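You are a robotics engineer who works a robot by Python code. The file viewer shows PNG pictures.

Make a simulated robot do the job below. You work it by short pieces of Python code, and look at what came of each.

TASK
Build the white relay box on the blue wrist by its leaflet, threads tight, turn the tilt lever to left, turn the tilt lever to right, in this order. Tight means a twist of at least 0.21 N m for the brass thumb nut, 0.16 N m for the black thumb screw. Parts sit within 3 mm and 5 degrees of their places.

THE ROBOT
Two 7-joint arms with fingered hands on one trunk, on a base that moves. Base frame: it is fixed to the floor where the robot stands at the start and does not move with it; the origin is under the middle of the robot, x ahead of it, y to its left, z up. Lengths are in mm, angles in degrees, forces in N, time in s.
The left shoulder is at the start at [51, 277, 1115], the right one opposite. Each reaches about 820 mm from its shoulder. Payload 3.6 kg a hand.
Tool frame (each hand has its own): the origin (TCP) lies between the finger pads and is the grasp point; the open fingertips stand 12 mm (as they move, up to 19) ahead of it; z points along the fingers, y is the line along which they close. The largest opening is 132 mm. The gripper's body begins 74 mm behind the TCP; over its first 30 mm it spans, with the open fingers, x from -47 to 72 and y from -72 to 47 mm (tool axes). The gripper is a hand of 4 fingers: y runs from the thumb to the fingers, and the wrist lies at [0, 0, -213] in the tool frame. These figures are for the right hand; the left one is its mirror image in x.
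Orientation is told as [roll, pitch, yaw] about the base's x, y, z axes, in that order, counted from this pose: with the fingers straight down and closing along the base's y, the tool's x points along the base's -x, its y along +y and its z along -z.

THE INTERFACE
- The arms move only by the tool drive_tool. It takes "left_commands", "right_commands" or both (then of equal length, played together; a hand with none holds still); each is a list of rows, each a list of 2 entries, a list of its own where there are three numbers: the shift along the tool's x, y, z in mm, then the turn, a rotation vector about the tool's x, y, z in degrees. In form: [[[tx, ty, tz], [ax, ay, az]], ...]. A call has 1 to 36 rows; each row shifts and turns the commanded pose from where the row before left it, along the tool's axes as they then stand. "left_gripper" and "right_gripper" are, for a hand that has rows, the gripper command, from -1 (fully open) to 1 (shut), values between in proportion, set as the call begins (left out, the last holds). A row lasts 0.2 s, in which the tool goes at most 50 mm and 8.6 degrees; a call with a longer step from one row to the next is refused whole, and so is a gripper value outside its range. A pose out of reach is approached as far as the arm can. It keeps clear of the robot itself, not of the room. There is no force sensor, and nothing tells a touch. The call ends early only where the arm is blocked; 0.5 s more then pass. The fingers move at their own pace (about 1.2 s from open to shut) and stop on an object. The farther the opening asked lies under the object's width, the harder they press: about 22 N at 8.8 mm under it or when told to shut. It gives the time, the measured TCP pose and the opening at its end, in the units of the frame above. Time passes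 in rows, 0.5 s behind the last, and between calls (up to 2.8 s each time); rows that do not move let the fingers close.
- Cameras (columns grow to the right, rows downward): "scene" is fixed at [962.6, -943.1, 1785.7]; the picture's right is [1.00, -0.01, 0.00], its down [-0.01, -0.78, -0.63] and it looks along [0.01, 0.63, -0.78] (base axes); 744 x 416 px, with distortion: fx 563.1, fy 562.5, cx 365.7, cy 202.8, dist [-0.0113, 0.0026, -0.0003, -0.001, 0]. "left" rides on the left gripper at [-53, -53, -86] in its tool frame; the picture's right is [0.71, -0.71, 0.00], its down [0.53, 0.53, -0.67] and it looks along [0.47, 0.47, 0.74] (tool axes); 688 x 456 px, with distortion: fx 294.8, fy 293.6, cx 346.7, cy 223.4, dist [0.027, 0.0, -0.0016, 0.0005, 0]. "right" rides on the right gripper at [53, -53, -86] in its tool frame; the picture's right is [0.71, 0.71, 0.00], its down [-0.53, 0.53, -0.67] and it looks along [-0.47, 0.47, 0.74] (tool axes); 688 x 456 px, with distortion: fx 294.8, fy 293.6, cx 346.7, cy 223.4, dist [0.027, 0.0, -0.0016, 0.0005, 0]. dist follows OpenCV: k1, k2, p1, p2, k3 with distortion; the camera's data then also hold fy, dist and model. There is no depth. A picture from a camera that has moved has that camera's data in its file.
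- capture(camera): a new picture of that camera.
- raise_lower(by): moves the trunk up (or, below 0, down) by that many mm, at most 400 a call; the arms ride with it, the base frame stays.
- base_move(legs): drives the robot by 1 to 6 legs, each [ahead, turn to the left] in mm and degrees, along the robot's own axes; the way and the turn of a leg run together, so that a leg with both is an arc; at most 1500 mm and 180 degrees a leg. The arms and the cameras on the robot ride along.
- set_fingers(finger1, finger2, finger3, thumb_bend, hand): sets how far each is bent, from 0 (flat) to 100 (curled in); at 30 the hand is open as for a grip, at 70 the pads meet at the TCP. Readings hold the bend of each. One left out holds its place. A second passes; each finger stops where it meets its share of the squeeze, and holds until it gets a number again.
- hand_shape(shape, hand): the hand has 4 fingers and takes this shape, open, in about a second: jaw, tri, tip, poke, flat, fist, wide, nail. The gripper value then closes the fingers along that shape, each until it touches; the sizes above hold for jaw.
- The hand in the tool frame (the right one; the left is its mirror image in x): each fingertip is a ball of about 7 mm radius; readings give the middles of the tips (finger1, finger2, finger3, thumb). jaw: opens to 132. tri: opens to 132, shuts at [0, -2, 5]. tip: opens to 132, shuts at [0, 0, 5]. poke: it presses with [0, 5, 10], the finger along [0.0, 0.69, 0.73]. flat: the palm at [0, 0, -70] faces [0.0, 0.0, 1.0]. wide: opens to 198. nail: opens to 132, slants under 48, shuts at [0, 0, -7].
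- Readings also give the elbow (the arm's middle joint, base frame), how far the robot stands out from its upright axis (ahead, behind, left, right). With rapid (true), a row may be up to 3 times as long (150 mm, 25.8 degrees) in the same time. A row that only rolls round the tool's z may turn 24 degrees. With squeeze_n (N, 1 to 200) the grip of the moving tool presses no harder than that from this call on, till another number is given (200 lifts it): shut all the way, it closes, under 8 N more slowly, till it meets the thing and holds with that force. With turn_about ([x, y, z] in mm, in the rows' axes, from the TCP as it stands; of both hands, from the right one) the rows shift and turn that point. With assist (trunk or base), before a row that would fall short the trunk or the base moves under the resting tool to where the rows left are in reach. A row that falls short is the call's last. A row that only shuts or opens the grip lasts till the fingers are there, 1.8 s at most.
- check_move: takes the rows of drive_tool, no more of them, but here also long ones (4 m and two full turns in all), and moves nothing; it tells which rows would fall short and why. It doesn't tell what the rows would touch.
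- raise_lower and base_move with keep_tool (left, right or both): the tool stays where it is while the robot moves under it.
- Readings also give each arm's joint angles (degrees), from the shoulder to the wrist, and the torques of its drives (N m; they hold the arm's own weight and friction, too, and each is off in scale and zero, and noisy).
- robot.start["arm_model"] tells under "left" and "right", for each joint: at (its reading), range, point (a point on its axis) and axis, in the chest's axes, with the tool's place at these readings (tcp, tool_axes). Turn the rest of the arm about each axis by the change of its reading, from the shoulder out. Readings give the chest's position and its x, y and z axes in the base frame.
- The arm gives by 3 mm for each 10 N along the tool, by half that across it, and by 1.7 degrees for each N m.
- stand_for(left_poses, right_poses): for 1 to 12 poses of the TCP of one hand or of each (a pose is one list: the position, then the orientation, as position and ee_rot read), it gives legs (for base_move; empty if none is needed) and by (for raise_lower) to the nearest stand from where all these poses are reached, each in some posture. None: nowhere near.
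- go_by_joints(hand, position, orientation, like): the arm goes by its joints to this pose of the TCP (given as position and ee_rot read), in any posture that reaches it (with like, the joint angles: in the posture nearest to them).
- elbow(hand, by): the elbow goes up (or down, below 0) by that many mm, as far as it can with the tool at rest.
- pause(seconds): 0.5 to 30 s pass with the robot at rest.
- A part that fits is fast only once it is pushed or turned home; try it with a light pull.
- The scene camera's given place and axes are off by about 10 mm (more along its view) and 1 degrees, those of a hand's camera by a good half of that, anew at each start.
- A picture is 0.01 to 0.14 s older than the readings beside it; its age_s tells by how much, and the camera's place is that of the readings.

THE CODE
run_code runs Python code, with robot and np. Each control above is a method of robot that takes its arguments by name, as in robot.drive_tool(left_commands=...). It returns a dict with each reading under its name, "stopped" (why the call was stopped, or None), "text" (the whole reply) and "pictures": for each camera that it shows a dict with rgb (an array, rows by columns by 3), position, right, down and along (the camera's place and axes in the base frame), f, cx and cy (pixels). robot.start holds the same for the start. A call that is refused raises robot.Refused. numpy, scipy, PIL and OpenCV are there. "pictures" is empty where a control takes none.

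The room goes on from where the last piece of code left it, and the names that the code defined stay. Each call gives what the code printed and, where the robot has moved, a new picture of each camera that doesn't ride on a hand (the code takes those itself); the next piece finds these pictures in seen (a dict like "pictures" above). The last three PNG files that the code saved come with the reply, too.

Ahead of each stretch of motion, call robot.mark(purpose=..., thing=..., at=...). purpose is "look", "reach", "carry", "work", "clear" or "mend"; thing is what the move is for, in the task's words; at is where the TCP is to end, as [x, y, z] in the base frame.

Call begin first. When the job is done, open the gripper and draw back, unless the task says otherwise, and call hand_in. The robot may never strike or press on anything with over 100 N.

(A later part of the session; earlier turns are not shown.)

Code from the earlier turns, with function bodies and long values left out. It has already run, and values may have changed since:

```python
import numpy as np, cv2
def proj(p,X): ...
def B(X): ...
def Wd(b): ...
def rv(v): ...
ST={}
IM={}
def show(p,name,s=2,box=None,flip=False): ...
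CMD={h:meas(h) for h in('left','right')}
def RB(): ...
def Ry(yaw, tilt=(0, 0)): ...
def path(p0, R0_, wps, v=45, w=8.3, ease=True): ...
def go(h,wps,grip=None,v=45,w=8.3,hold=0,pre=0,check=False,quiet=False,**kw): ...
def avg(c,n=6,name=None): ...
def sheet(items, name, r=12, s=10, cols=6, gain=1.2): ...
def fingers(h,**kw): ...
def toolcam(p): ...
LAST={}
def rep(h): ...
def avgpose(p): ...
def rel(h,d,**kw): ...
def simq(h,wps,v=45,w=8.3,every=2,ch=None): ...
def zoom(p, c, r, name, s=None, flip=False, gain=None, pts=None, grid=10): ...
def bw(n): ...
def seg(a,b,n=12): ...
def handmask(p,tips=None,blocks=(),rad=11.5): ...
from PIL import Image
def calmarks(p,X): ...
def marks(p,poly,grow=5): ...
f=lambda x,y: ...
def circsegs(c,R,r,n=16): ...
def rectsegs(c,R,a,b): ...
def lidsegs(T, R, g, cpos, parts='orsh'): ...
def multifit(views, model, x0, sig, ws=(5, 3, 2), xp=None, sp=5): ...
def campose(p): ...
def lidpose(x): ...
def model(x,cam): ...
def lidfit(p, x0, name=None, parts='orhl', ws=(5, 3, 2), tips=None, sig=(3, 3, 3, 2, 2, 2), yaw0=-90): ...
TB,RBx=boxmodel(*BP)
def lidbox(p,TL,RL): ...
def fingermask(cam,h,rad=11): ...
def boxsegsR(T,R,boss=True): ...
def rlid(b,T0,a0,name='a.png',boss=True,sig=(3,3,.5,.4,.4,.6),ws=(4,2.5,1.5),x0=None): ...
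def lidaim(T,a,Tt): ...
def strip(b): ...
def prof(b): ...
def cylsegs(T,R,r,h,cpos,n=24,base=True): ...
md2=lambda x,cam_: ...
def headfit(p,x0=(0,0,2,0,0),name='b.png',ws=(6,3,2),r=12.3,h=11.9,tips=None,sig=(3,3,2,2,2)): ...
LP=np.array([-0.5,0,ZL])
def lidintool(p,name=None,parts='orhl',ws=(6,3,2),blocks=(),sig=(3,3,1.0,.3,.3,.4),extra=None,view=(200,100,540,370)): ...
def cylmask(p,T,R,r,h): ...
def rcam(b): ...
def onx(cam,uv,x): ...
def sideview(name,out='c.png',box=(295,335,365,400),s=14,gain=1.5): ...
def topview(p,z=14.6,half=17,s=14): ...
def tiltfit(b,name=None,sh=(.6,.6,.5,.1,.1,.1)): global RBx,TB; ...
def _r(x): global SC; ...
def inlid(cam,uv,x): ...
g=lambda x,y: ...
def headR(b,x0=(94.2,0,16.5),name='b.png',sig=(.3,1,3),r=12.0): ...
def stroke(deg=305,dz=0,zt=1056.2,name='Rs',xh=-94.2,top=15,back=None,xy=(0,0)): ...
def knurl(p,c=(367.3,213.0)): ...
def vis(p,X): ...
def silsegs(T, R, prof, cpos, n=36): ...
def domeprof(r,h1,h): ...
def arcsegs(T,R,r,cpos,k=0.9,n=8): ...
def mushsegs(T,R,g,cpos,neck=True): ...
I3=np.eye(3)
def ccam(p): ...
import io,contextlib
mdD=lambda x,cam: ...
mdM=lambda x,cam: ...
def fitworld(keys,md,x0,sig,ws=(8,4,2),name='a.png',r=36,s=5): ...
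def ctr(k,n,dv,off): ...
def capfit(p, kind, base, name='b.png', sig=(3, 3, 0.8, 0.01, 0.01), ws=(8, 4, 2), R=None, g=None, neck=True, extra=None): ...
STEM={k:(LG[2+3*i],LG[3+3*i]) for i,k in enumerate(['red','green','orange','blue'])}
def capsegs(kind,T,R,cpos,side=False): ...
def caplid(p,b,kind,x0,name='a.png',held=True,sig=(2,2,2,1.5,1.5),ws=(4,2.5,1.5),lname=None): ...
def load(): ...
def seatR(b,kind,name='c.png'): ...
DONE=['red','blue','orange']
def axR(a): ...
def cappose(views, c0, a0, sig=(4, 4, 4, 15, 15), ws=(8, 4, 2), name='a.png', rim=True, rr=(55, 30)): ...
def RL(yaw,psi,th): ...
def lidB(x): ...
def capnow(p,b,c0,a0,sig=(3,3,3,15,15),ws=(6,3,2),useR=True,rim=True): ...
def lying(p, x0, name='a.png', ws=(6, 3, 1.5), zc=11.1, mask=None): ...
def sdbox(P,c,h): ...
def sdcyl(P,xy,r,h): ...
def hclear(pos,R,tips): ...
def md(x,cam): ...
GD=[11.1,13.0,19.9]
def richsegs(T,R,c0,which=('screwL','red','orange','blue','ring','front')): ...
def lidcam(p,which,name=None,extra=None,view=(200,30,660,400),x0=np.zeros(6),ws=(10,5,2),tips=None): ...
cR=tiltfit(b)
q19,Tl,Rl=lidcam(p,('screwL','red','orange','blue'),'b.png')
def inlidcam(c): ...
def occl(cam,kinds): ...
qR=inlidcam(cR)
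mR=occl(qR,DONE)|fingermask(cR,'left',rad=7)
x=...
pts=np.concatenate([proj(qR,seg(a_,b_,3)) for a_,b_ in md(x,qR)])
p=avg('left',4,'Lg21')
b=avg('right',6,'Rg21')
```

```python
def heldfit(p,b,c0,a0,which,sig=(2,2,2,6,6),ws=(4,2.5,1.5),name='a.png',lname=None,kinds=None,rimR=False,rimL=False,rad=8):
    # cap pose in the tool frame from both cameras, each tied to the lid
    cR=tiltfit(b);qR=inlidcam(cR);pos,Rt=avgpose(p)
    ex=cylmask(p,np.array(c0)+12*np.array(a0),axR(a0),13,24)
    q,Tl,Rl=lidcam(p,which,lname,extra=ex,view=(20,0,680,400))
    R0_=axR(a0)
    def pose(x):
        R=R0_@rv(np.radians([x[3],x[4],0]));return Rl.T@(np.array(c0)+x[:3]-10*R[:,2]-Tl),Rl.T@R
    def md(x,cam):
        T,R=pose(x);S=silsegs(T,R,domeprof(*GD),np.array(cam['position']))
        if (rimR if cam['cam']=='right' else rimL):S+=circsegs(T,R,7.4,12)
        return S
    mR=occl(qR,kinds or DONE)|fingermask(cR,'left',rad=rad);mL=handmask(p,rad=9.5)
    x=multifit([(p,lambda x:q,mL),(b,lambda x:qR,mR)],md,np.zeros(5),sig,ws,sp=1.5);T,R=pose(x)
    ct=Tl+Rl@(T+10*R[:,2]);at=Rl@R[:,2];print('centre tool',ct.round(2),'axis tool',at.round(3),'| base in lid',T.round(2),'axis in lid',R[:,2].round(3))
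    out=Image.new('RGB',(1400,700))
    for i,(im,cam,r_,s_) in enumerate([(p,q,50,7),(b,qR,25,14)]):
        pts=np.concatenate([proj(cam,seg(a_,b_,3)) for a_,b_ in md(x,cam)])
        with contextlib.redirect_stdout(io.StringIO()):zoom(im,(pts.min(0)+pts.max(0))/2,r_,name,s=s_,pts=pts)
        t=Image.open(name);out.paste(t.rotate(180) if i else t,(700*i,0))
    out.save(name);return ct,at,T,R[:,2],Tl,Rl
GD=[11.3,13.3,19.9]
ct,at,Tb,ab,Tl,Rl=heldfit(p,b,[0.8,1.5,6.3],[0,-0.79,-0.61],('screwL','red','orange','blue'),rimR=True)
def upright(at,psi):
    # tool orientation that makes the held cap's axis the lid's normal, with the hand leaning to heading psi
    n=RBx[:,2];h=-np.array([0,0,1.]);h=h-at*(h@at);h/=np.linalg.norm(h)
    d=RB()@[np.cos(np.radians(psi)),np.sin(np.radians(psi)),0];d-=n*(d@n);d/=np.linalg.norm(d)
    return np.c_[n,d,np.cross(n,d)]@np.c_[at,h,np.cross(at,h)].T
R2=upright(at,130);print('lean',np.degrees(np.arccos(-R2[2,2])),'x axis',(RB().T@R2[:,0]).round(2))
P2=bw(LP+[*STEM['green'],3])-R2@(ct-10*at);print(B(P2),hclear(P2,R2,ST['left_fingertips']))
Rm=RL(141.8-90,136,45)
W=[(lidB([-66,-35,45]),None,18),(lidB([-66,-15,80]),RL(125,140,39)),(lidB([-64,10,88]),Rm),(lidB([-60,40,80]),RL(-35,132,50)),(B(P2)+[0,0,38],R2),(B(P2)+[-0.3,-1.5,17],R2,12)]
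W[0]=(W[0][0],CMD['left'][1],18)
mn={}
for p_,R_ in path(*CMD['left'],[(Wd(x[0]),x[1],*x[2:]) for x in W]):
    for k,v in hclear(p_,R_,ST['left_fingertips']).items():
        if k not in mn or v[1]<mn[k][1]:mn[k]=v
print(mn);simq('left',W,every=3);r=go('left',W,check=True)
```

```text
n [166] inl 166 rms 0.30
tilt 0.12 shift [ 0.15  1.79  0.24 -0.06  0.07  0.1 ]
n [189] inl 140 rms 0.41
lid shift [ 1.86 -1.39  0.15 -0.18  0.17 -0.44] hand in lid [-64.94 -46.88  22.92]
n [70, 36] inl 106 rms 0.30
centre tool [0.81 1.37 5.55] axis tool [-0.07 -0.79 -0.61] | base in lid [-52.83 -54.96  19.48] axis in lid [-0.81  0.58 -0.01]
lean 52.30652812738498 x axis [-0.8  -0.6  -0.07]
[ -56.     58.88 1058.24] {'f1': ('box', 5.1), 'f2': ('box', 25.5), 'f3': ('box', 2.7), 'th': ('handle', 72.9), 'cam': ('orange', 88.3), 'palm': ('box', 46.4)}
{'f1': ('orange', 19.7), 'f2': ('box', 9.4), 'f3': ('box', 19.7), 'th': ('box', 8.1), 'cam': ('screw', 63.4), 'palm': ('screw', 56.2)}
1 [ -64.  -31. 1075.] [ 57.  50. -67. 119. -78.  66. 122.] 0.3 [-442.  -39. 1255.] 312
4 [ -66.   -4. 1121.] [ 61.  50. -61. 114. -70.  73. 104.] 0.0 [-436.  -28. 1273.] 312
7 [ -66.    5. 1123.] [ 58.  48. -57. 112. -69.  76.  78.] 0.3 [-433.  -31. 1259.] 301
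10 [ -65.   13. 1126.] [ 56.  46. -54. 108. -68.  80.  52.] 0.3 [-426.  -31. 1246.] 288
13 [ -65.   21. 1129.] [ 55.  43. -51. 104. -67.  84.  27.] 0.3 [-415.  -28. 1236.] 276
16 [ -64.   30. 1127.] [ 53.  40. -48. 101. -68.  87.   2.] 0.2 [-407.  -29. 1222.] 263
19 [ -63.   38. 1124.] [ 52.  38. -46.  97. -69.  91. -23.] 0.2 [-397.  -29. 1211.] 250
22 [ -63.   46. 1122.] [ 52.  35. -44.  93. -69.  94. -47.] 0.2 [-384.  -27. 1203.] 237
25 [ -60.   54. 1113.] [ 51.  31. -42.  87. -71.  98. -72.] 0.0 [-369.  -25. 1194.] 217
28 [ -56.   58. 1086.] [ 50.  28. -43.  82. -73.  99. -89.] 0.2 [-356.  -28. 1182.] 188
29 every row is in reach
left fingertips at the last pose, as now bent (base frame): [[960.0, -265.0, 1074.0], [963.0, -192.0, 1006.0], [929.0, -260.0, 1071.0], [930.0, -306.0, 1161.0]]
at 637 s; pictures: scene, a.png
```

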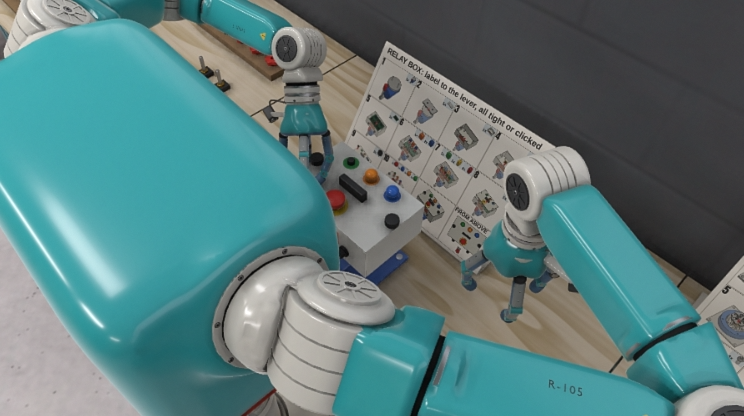

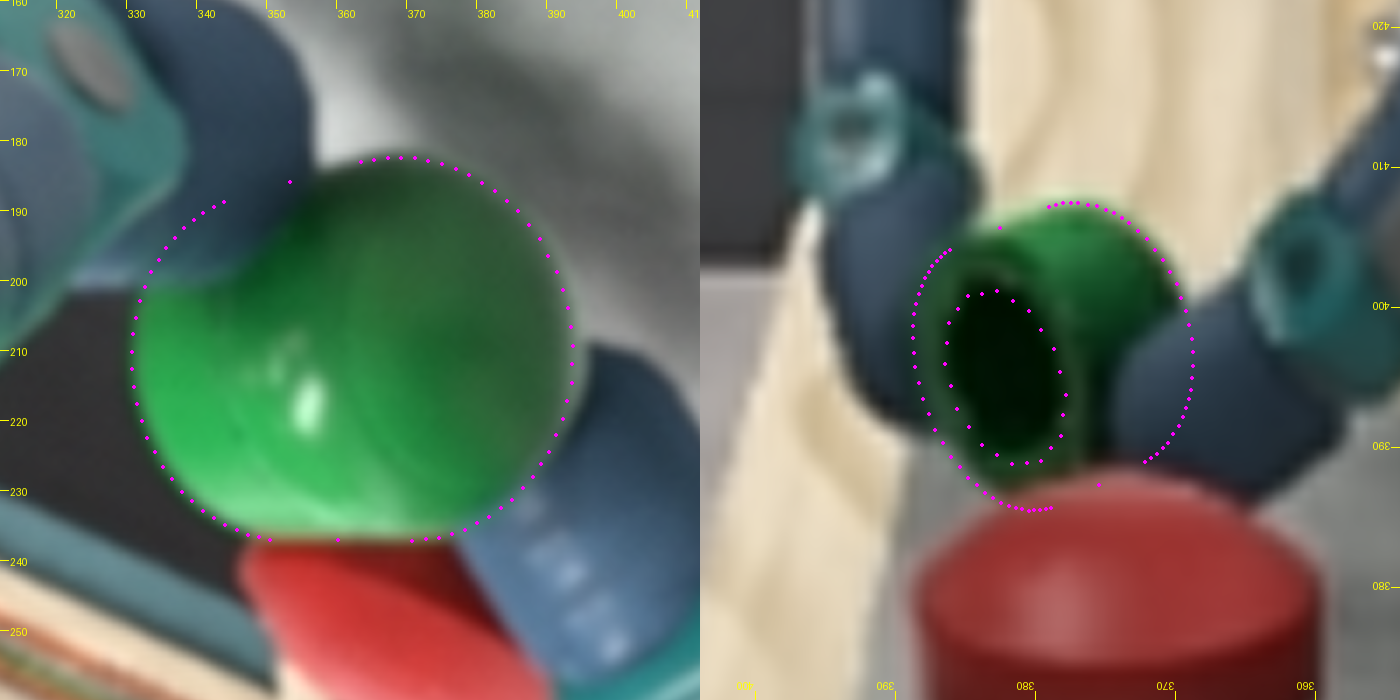

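```python
W=[(lidB([-67,-35,50]),CMD['left'][1],18),(lidB([-68,-15,88]),RL(125,140,39)),(lidB([-66,10,97]),Rm),(lidB([-62,42,88]),RL(-35,132,50)),(B(P2)+[-1,0,40],R2),(B(P2)+[0.3,-1.5,15],R2,12)]
robot.mark(purpose='mend',thing='green cap',at=[float(v) for v in P2.round(0)])
r=go('left',W);print(ST['left_bend'],ST['left_fingertips'],ST['left_joint torques'])
p=avg('left',5,'Lg22');b=avg('right',10,'Rg22')
show(b['rgb']*1.4,'c.png',8,(250,350,370,450),flip=True)
ct2,at2,Tb,ab,Tl,Rl=heldfit(p,b,ct,at,('screwL','red','orange','ring','stem','back'),lname='b.png')
```

```text
left joints allow a turn about the tool's z of: [80.0, -320.0]
left B [ -55.28   59.02 1074.05] yaw -53.0 err [0.43 1.64 0.81] rot [-0.04  0.22 -0.01] read [0.5 1.4 1.1] gap 85.7 q [ 49.  28. -43.  81. -74.  99. -90.]
[64.0, 5.0, 64.0, 0.0] [[-16.0, 0.3, 6.2], [-0.5, 96.5, -9.6], [16.2, 0.6, 6.2], [0.1, -98.1, -13.0]] [11.82, 3.46, 6.46, 3.28, 0.69, 0.07, -0.15]
n [170] inl 170 rms 0.31
tilt 0.15 shift [ 0.2   1.73  0.17 -0.06  0.04  0.07]
n [237] inl 204 rms 0.35
lid shift [ 2.23 -2.74 -1.95 -0.78  0.15 -0.2 ] hand in lid [-55.53  49.38  35.79]
n [60, 42] inl 101 rms 0.34
centre tool [1.57 1.91 7.25] axis tool [ 0.05 -0.82 -0.56] | base in lid [-53.2   46.35  19.8 ] axis in lid [-0.07 -0.13  0.99]
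at 644 s; pictures: scene, c.png, b.png, a.png
```

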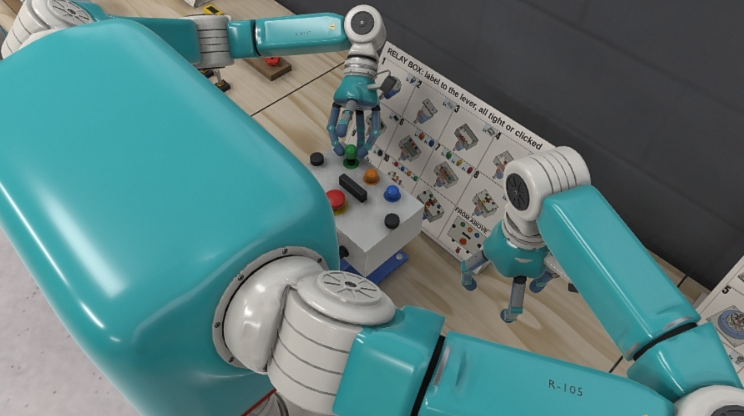

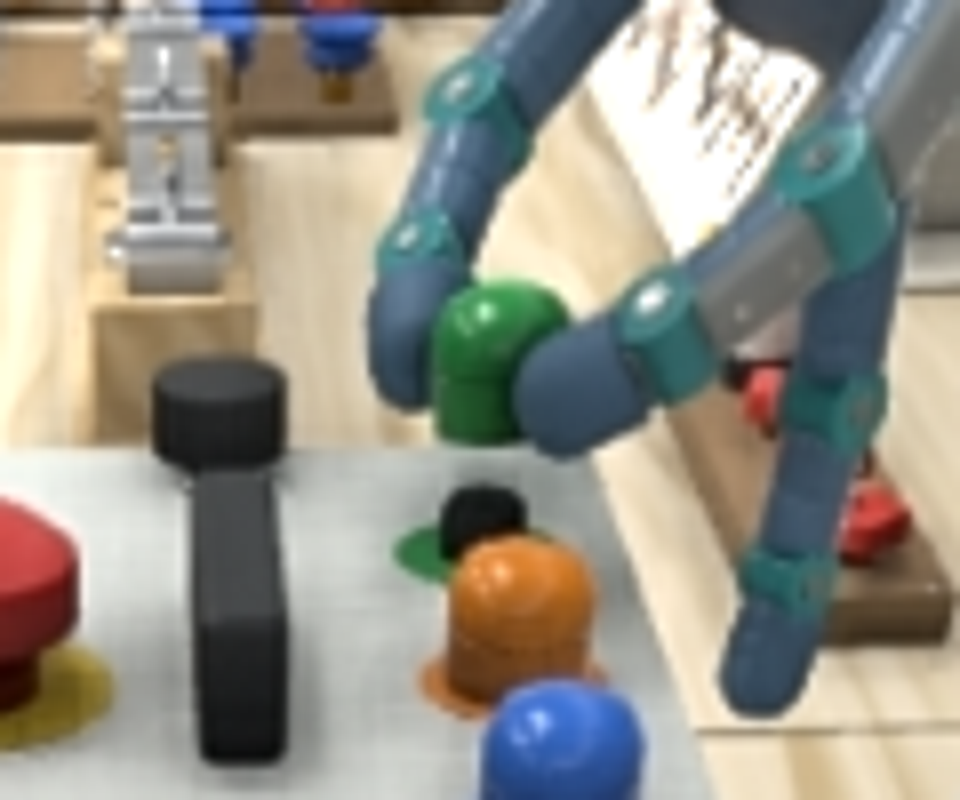

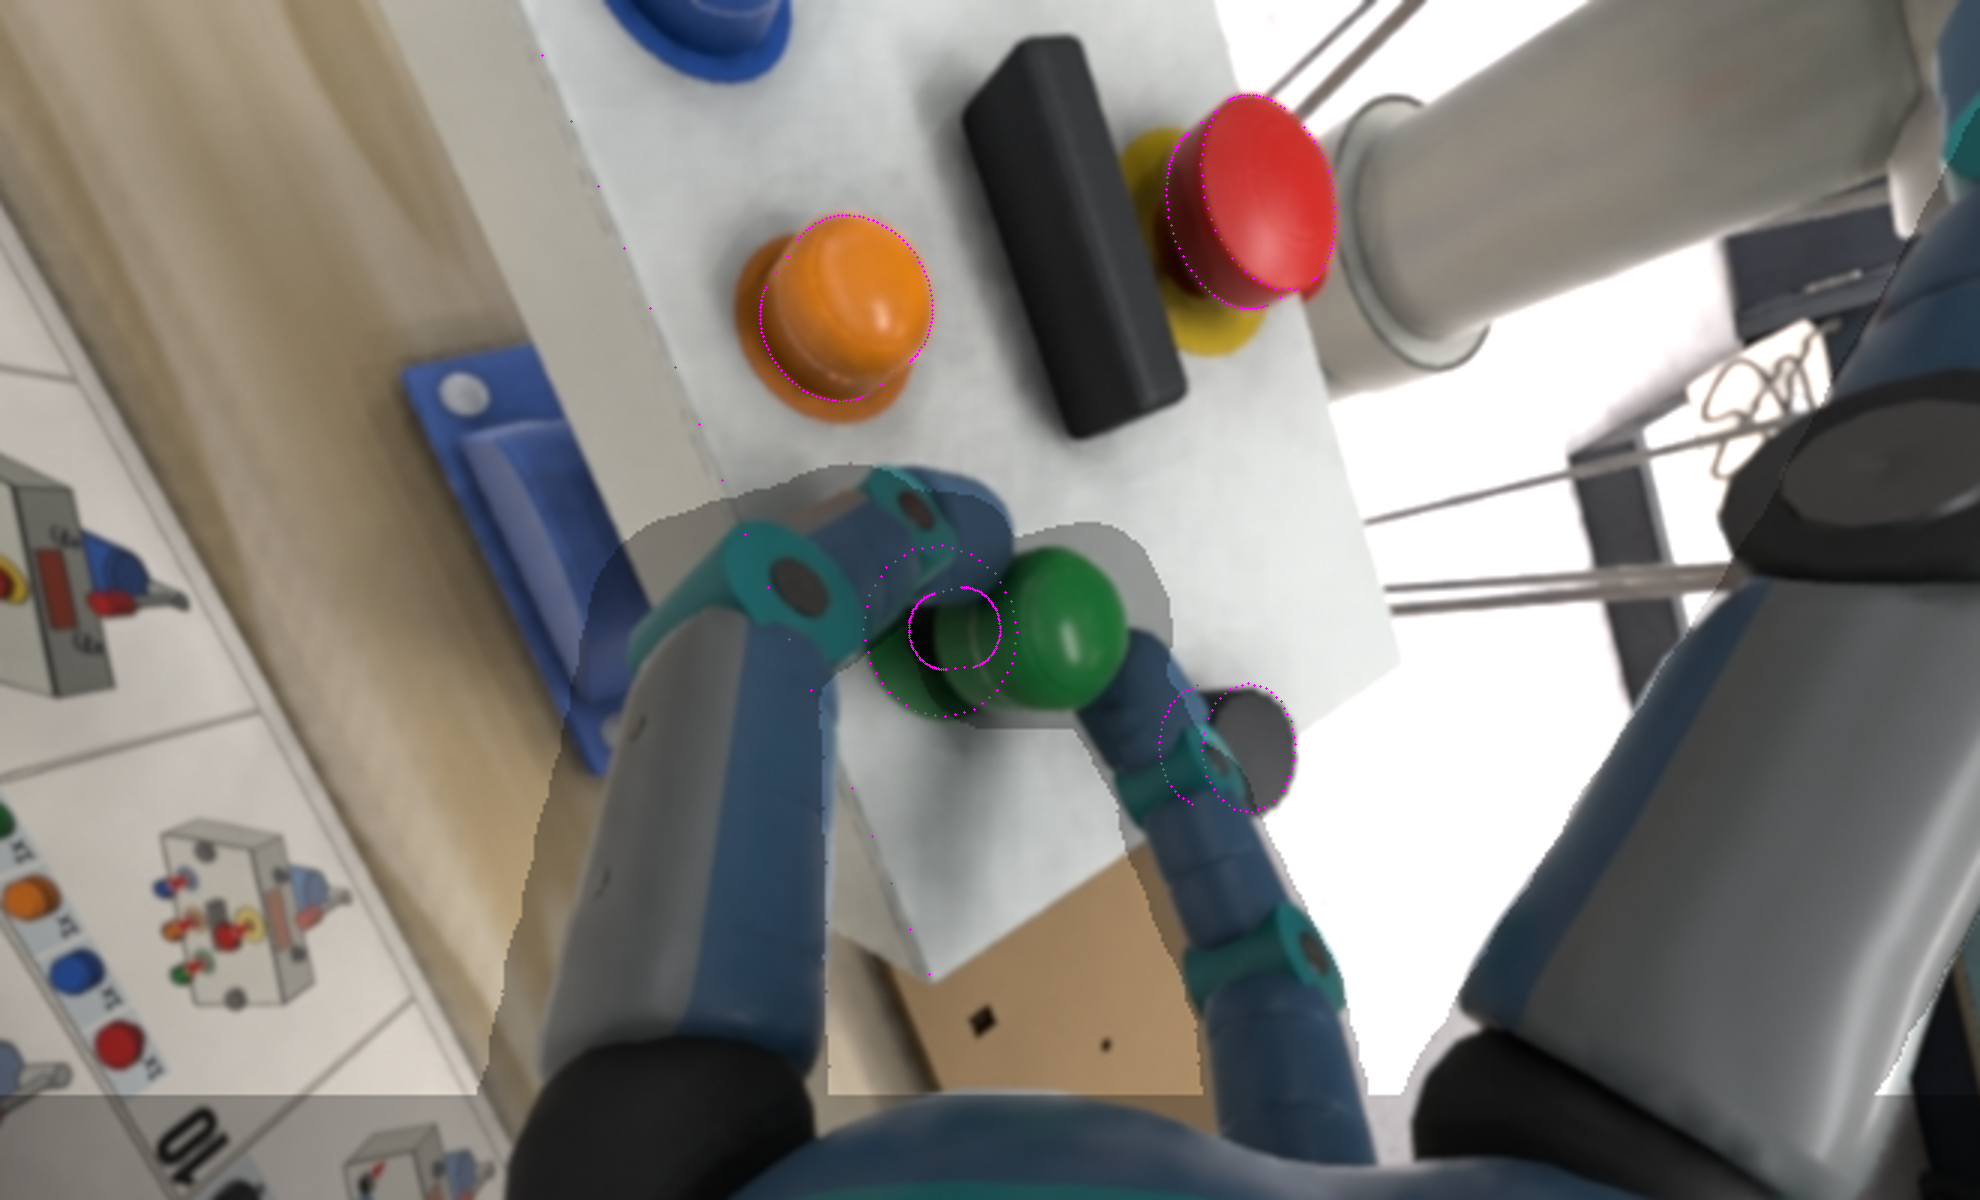

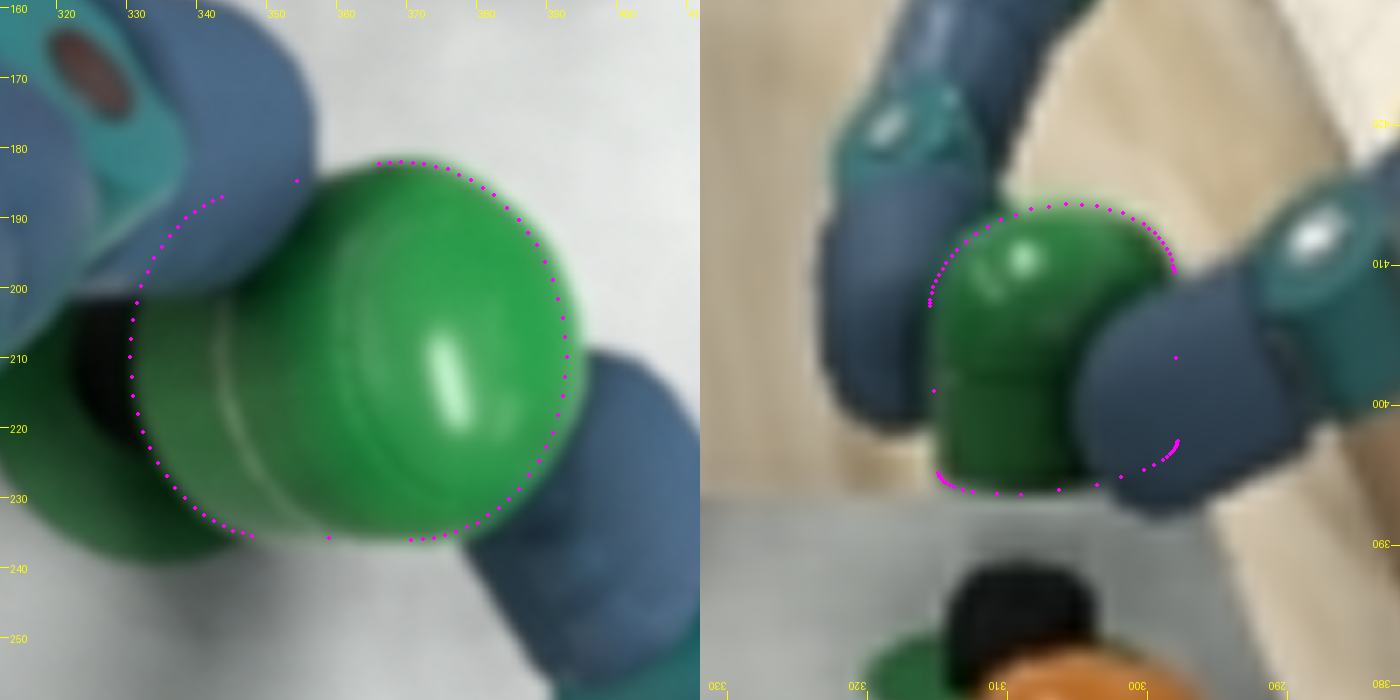

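```python
def prof2(g):
    r,r0,h1,h,k=g
    return [(r0,0),(r,9)]+[(r*np.cos(t)**k,h1+(h-h1)*np.sin(t)**k) for t in np.linspace(0,np.pi/2,25)]
def setup(p,b,which,ex_c,ex_a):
    cR=tiltfit(b);qR=inlidcam(cR);ex=cylmask(p,ex_c+12*ex_a,axR(ex_a),13,24)
    return qR,occl(qR,DONE),lidcam(p,which,None,extra=ex)
# stem and ring are near the cap, so weigh them: refit the lid with the cap's shape model updated
sA=setup(IM['Lg21'],IM['Rg21'],('screwL','red','orange','blue'),ct,at)
mRA=sA[1].copy()
sB=setup(p,b,('screwL','red','orange','ring','back'),ct,at);cRB=tiltfit(b)
def fm(cam,pic,rad=8):
    old=LAST['left'];LAST['left']=pic
    try:return fingermask(cam,'left',rad=rad)
    finally:LAST['left']=old
cRA=tiltfit(IM['Rg21']);tiltfit(b)
def toolR(qR,Tl,Rl,tag):
    q=dict(qR);q.update(position=Tl+Rl@qR['position'],right=Rl@qR['right'],down=Rl@qR['down'],along=Rl@qR['along'],tag=tag);q.pop('_R',None);return q
cA=toolR(sA[0],*sA[2][1:],'A');cB=toolR(sB[0],*sB[2][1:],'B');tc=toolcam(p);tc['tag']='L'
R0c=axR(at)
def pose(x):
    R=R0c@rv(np.radians([x[3],x[4],0]));return ct+x[:3]-10*R[:,2],R
def sh(cam,d):
    q=dict(cam);q['position']=np.array(cam['position'])+d;return q
def mdj(x,cam):
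    T,R=pose(x);cp=np.array(cam['position']);S=silsegs(T,R,prof2(x[5:10]),cp)
    if cam['tag']=='A':S+=circsegs(T,R,x[10],12)
    return S
V=[(IM['Lg21'],lambda x:tc,handmask(p,rad=10.5)),(p,lambda x:tc,handmask(p,rad=10.5)),(IM['Rg21'],lambda x:sh(cA,x[11:14]),sA[1]|fm(cRA,IM['Lg21'],9)),(b,lambda x:sh(cB,x[14:17]),sB[1]|fm(cRB,p,9))]
x=multifit(V,mdj,np.r_[0,0,0,0,0,11.3,11,13.3,20,0.9,7.6,np.zeros(6)],np.r_[2,2,2,6,6,.3,.4,1.5,.6,.15,.5,[1.0]*6],(4,2.5,1.5),sp=1.2)
T,R=pose(x);ctj=T+10*R[:,2];atj=R[:,2];print(x.round(2));Tl,Rl=sB[2][1:];print('centre',ctj.round(2),'axis',atj.round(3),'base in lid',(Rl.T@(T-Tl)).round(2),'axis in lid',(Rl.T@atj).round(3),'seen from right',(Rl.T@(T-x[14:17]-Tl)).round(2))
out=Image.new('RGB',(1400,1400))
for i,(im,cf,_) in enumerate(V):
    cam=cf(x);pts=np.concatenate([proj(cam,seg(a_,b_,3)) for a_,b_ in mdj(x,cam)])
    with contextlib.redirect_stdout(io.StringIO()):zoom(im,(pts.min(0)+pts.max(0))/2,50 if i<2 else 22,'a.png',s=7 if i<2 else 16,pts=pts)
    t=Image.open('a.png');out.paste(t.rotate(180) if i>1 else t,(700*(i%2),700*(i//2)))
out.save('a.png');G2=x[5:10]
```

```text
n [172] inl 172 rms 0.31
tilt 0.15 shift [ 0.16  1.75  0.22 -0.06  0.06  0.1 ]
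n [174] inl 134 rms 0.43
lid shift [ 1.93 -1.22  0.06 -0.23  0.13 -0.37] hand in lid [-65.14 -46.99  22.97]
n [170] inl 169 rms 0.31
tilt 0.16 shift [ 0.2   1.73  0.18 -0.07  0.04  0.07]
n [227] inl 188 rms 0.29
lid shift [ 2.2  -2.72 -1.89 -0.72  0.15 -0.18] hand in lid [-55.49  49.41  35.68]
n [168] inl 168 rms 0.30
tilt 0.16 shift [ 0.21  1.72  0.18 -0.06  0.04  0.07]
n [173] inl 173 rms 0.31
tilt 0.15 shift [ 0.15  1.76  0.22 -0.06  0.06  0.1 ]
n [170] inl 170 rms 0.31
tilt 0.16 shift [ 0.2   1.73  0.17 -0.07  0.04  0.07]
n [74, 62, 36, 40] inl 212 rms 0.31
[ 0.02 -0.26  0.09 -2.74  3.37 11.3  11.22 12.56 19.65  0.92  7.34 -0.12  0.27  0.13 -0.45 -0.78 -1.37]
centre [0.83 1.11 5.64] axis [-0.02 -0.82 -0.57] base in lid [-53.65  46.93  21.3 ] axis in lid [-0.01 -0.09  1.  ] seen from right [-53.59  46.26  19.81]
at 644 s; pictures: a.png
```

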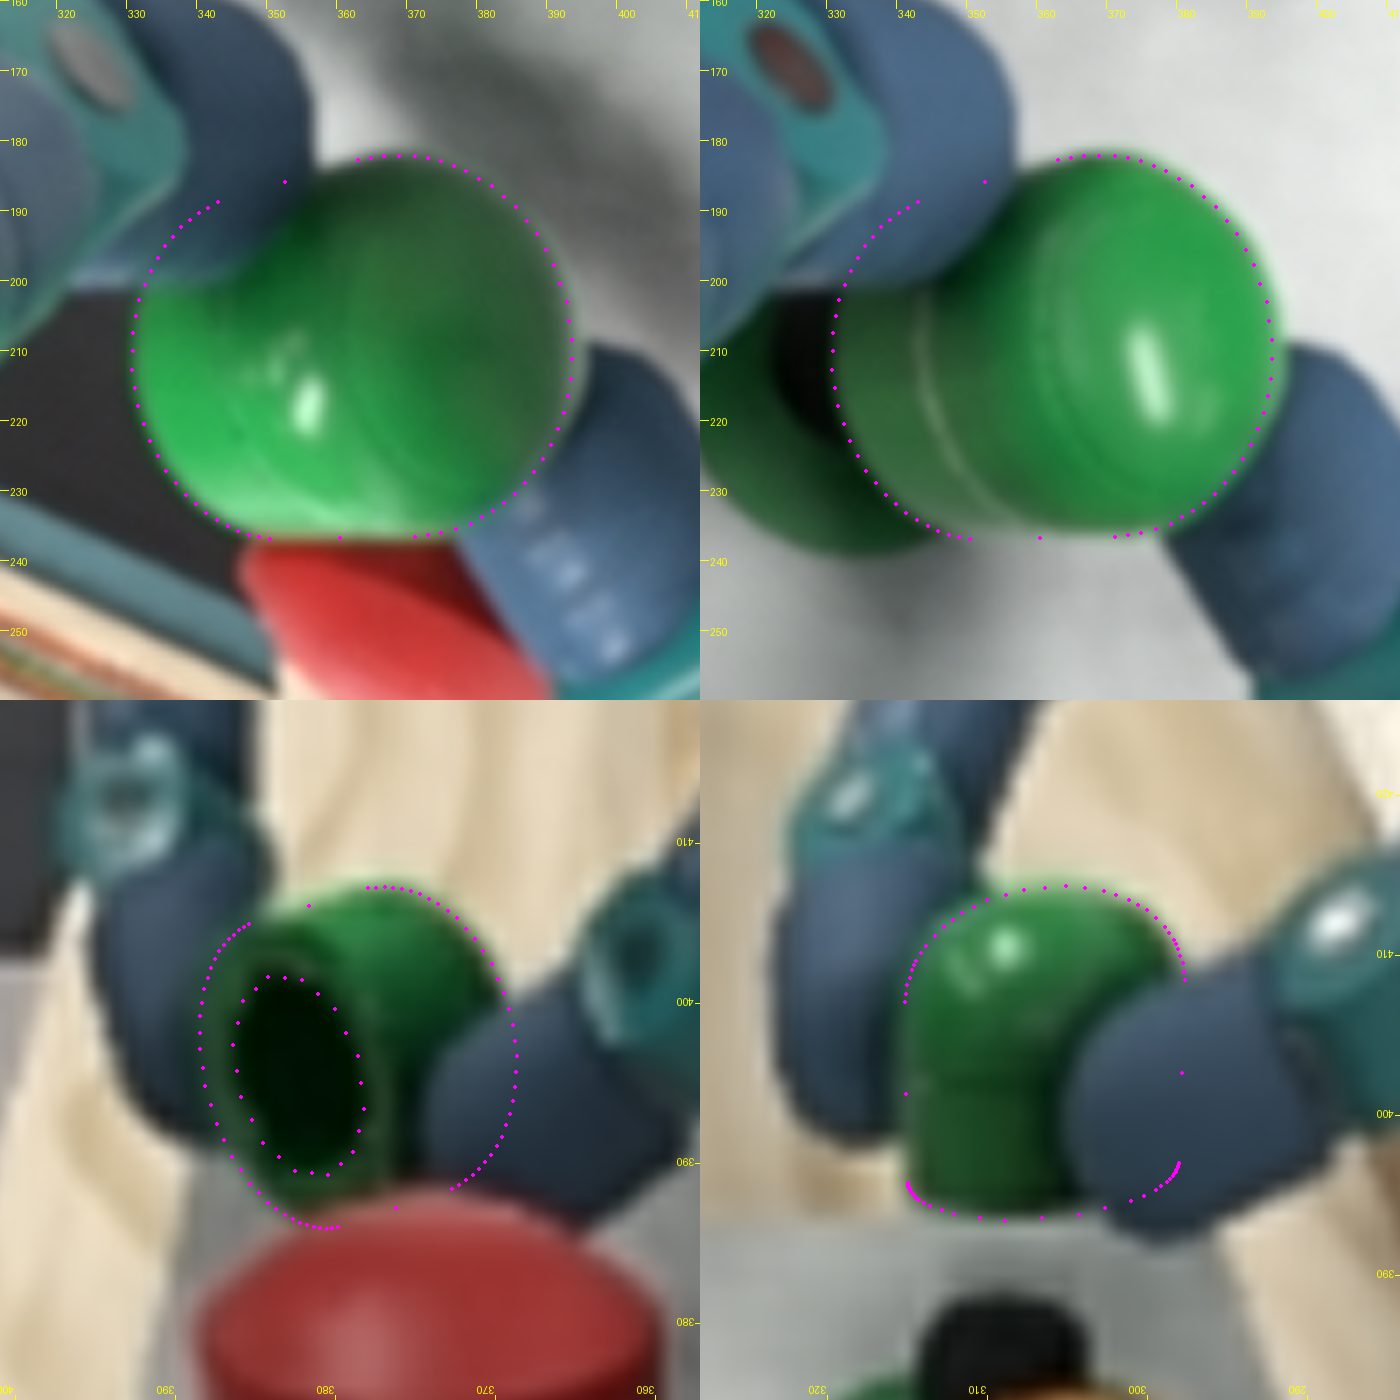

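```python
def movecap(dlid,axl=None,v=4,basetool=None):
    p0,R0_=CMD['left'];bt=ctj-10*atj if basetool is None else basetool
    Rr=I3 if axl is None else rv(np.cross(RBx@axl/np.linalg.norm(axl),RBx[:,2]))
    R1_=Rr@R0_;p1=p0+R0_@bt+RBx@np.array(dlid,float)-R1_@bt
    print(hclear(p1+[0,0,1],R1_,ST['left_fingertips']))
    return go('left',[(B(p1),R1_)],v=v)
GD=[11.3,12.8,19.7]
r=movecap([1.4,-2.5,-9.0],np.array([-0.015,-0.085,1]));t0=np.array(ST['left_joint torques'])
p=avg('left',5,'Lg23');b=avg('right',10,'Rg23')
ct3,at3,Tb,ab,Tl,Rl=heldfit(p,b,ctj,atj,('screwL','red','orange','ring','back'),sig=(1.5,1.5,1.5,1,1),rad=9)
print('by the hand',(Rl.T@(ctj-10*atj-Tl)).round(2))
show(b['rgb']*1.4,'c.png',16,(280,370,340,425),flip=True)
```

```text
{'f1': ('box', 11.1), 'f2': ('box', 16.5), 'f3': ('box', 10.6), 'th': ('handle', 82.6), 'cam': ('orange', 91.0), 'palm': ('box', 48.9)}
left joints allow a turn about the tool's z of: [80.0, -320.0]
left B [ -54.32   58.59 1065.17] yaw -52.9 err [-0.25  2.45  1.19] rot [ 0.03  0.03 -0.08] read [-0.2  1.6  0.5] gap 85.7 q [ 50.  26. -44.  76. -72. 101. -90.]
n [167] inl 167 rms 0.31
tilt 0.19 shift [ 0.13  1.68  0.21 -0.06  0.05  0.08]
n [255] inl 212 rms 0.38
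lid shift [ 1.84 -1.24 -0.37 -0.44  0.03 -0.1 ] hand in lid [-54.11  47.81  25.12]
n [56, 38] inl 94 rms 0.32
centre tool [0.99 1.19 5.99] axis tool [-0.02 -0.83 -0.56] | base in lid [-52.49  43.83  10.73] axis in lid [ 0.01 -0.    1.  ]
by the hand [-52.47  44.07  10.99]
at 645 s; pictures: scene, a.png, c.png
```

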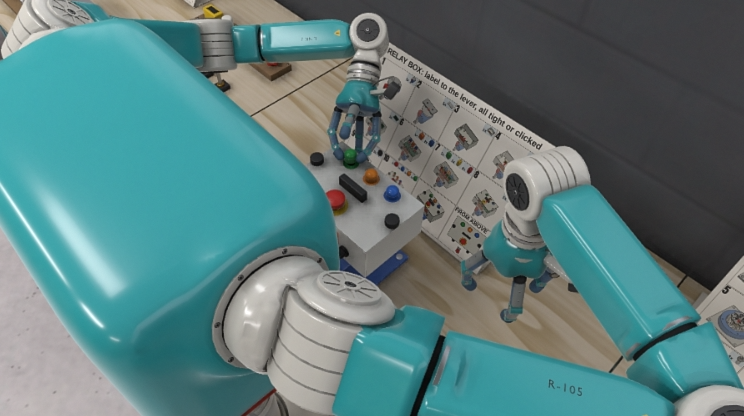

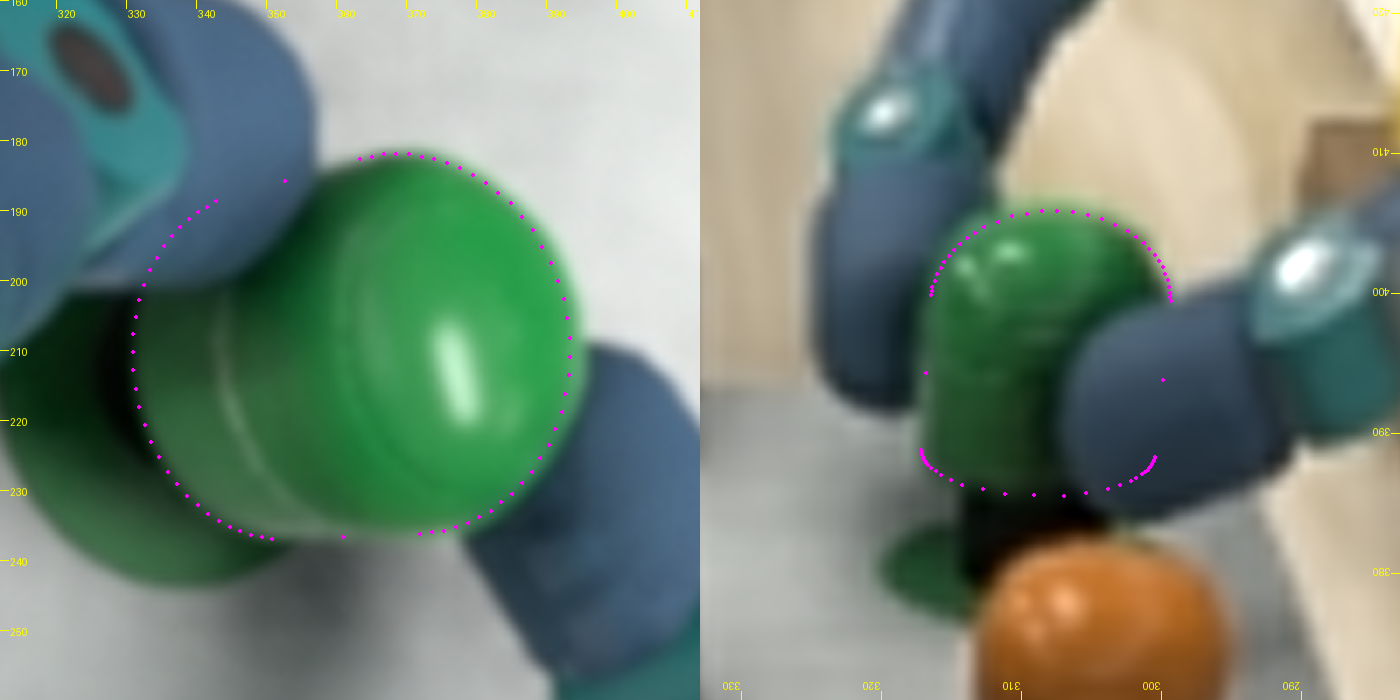

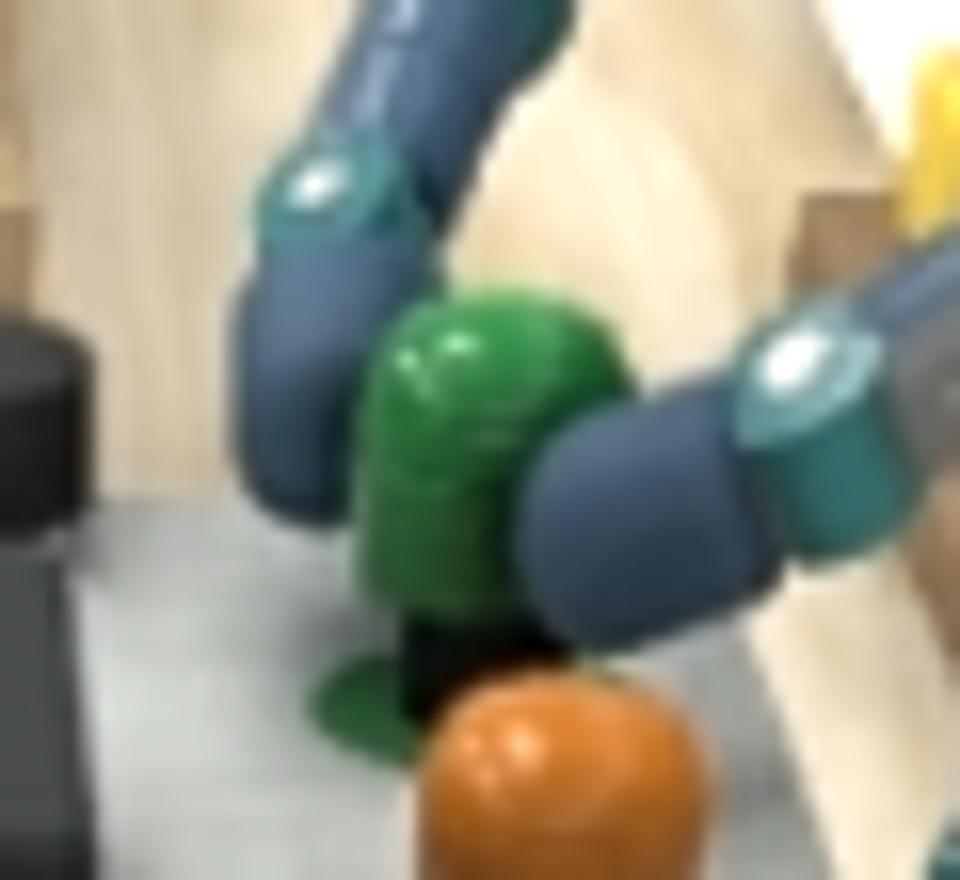

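```python
r=movecap([0.4,0,-7.6],v=2);load();print(ST['left_fingertips'])
p=avg('left',5,'Lg24');b=avg('right',10,'Rg24')
ct3,at3,Tb,ab,Tl,Rl=heldfit(p,b,ctj,atj,('screwL','red','orange','ring','back'),sig=(1.5,1.5,1.5,2,2),rad=9)
```

```text
{'f1': ('box', 3.5), 'f2': ('box', 16.5), 'f3': ('box', 3.0), 'th': ('handle', 75.0), 'cam': ('orange', 84.6), 'palm': ('box', 42.3)}
left joints allow a turn about the tool's z of: [80.0, -320.0]
left B [ -53.49   58.51 1057.48] yaw -52.9 err [0.21 2.36 1.1 ] rot [0.13 0.01 0.  ] read [-0.   2.2  1.3] gap 85.6 q [ 49.  26. -45.  75. -72. 100. -91.]
err z 1.2 force [ 0.7 -0.4 -0.9] gap 85.6
[[-16.0, 0.3, 6.2], [-0.5, 96.5, -9.6], [16.2, 0.6, 6.2], [0.1, -98.1, -13.0]]
n [160] inl 160 rms 0.33
tilt 0.16 shift [ 0.1   1.71  0.25 -0.06  0.06  0.08]
n [277] inl 246 rms 0.35
lid shift [ 1.95 -1.59 -0.6  -0.04  0.01 -0.05] hand in lid [-53.21  48.28  17.36]
n [60, 32] inl 92 rms 0.34
centre tool [1.28 0.92 5.69] axis tool [-0.02 -0.82 -0.56] | base in lid [-51.92  44.07   3.39] axis in lid [0.01 0.01 1.  ]
at 646 s; pictures: scene, a.png
```

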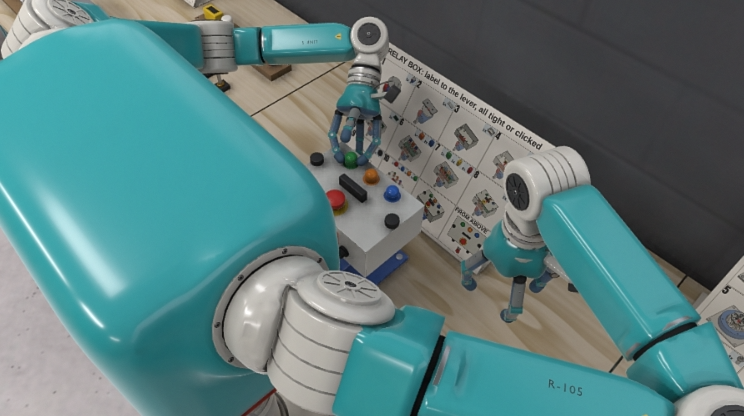

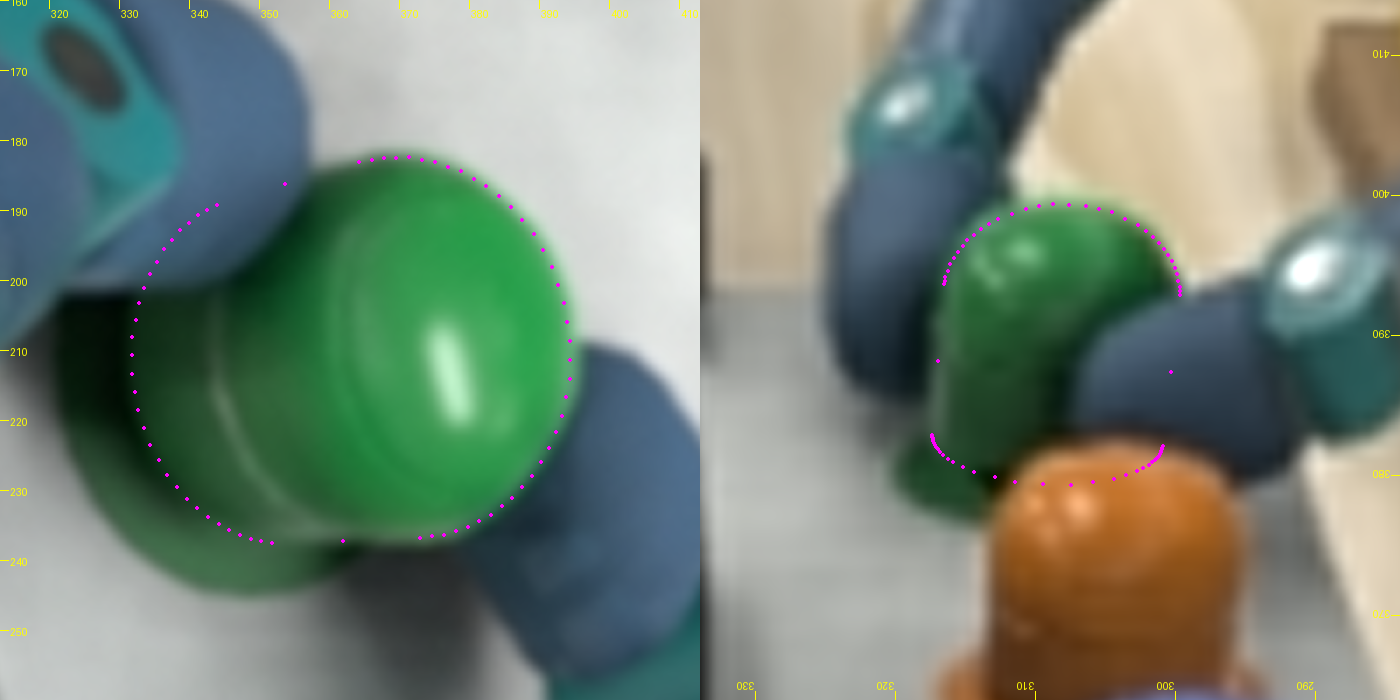

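```python
fingers('left',finger1=57,finger3=57)
c=B(CMD['left'][0]);top=lidB([*STEM['green'],52])+[1.5,-2.2,-1.5]
W=[(c+[0,0,14],CMD['left'][1],7),(c+[-3,4,38],CMD['left'][1],24),(top,Ry(-43))]
mn={};tp=[[-28,0,6],*ST['left_fingertips'][1:2],[28,0,6],ST['left_fingertips'][3]]
for p_,R_ in path(*CMD['left'],[(Wd(x[0]),x[1],*x[2:]) for x in W]):
    for k,v in hclear(p_,R_,tp).items():
        if k not in mn or v[1]<mn[k][1]:mn[k]=v
print(mn);simq('left',W,every=2)
b=avg('right',8,'Rg25');p=avg('left',3,'Lg25');sheet([('held',IM['Lg24'],(362,210)),('free',p,(362,210))],'a.png',r=65,s=5,cols=2);seatR(b,'green')
```

```text
left bend [59.0, 5.0, 59.0, 0.0] tips [[-25.1, 0.1, 6.0], [-0.5, 96.5, -9.6], [25.6, 0.2, 4.6], [0.1, -98.1, -13.0]] gap 87.7
{'f1': ('orange', 7.6), 'f2': ('box', 16.5), 'f3': ('screw', 9.2), 'th': ('mush', 26.2), 'cam': ('orange', 89.5), 'palm': ('box', 47.5)}
1 [ -54.   56. 1063.] [ 49.  26. -45.  76. -72. 101. -91.] 0.0 [-343.  -29. 1174.] 159
3 [ -55.   58. 1082.] [ 51.  27. -44.  77. -71. 101. -89.] 0.2 [-346.  -25. 1181.] 171
5 [ -56.   59. 1094.] [ 53.  29. -44.  84. -74.  99. -82.] 0.0 [-356.  -20. 1194.] 207
7 [ -55.   57. 1093.] [ 56.  32. -48.  96. -84.  96. -71.] 0.0 [-363.  -12. 1214.] 261
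9 [ -54.   55. 1092.] [ 61.  32. -54. 105. -95.  97. -58.] 0.0 [-357.   -0. 1234.] 308
11 [ -53.   54. 1091.] [  66.   30.  -61.  111. -105.  102.  -45.] 0.0 [-335.   14. 1253.] 326
n [163] inl 163 rms 0.34
tilt 0.13 shift [ 0.15  1.75  0.26 -0.05  0.06  0.09]
n [42] inl 38 rms 0.26
green base [-0.   -0.17  1.3 ]
c.png px = (285,364) + xy/14
at 647 s; pictures: scene, a.png, c.png
```

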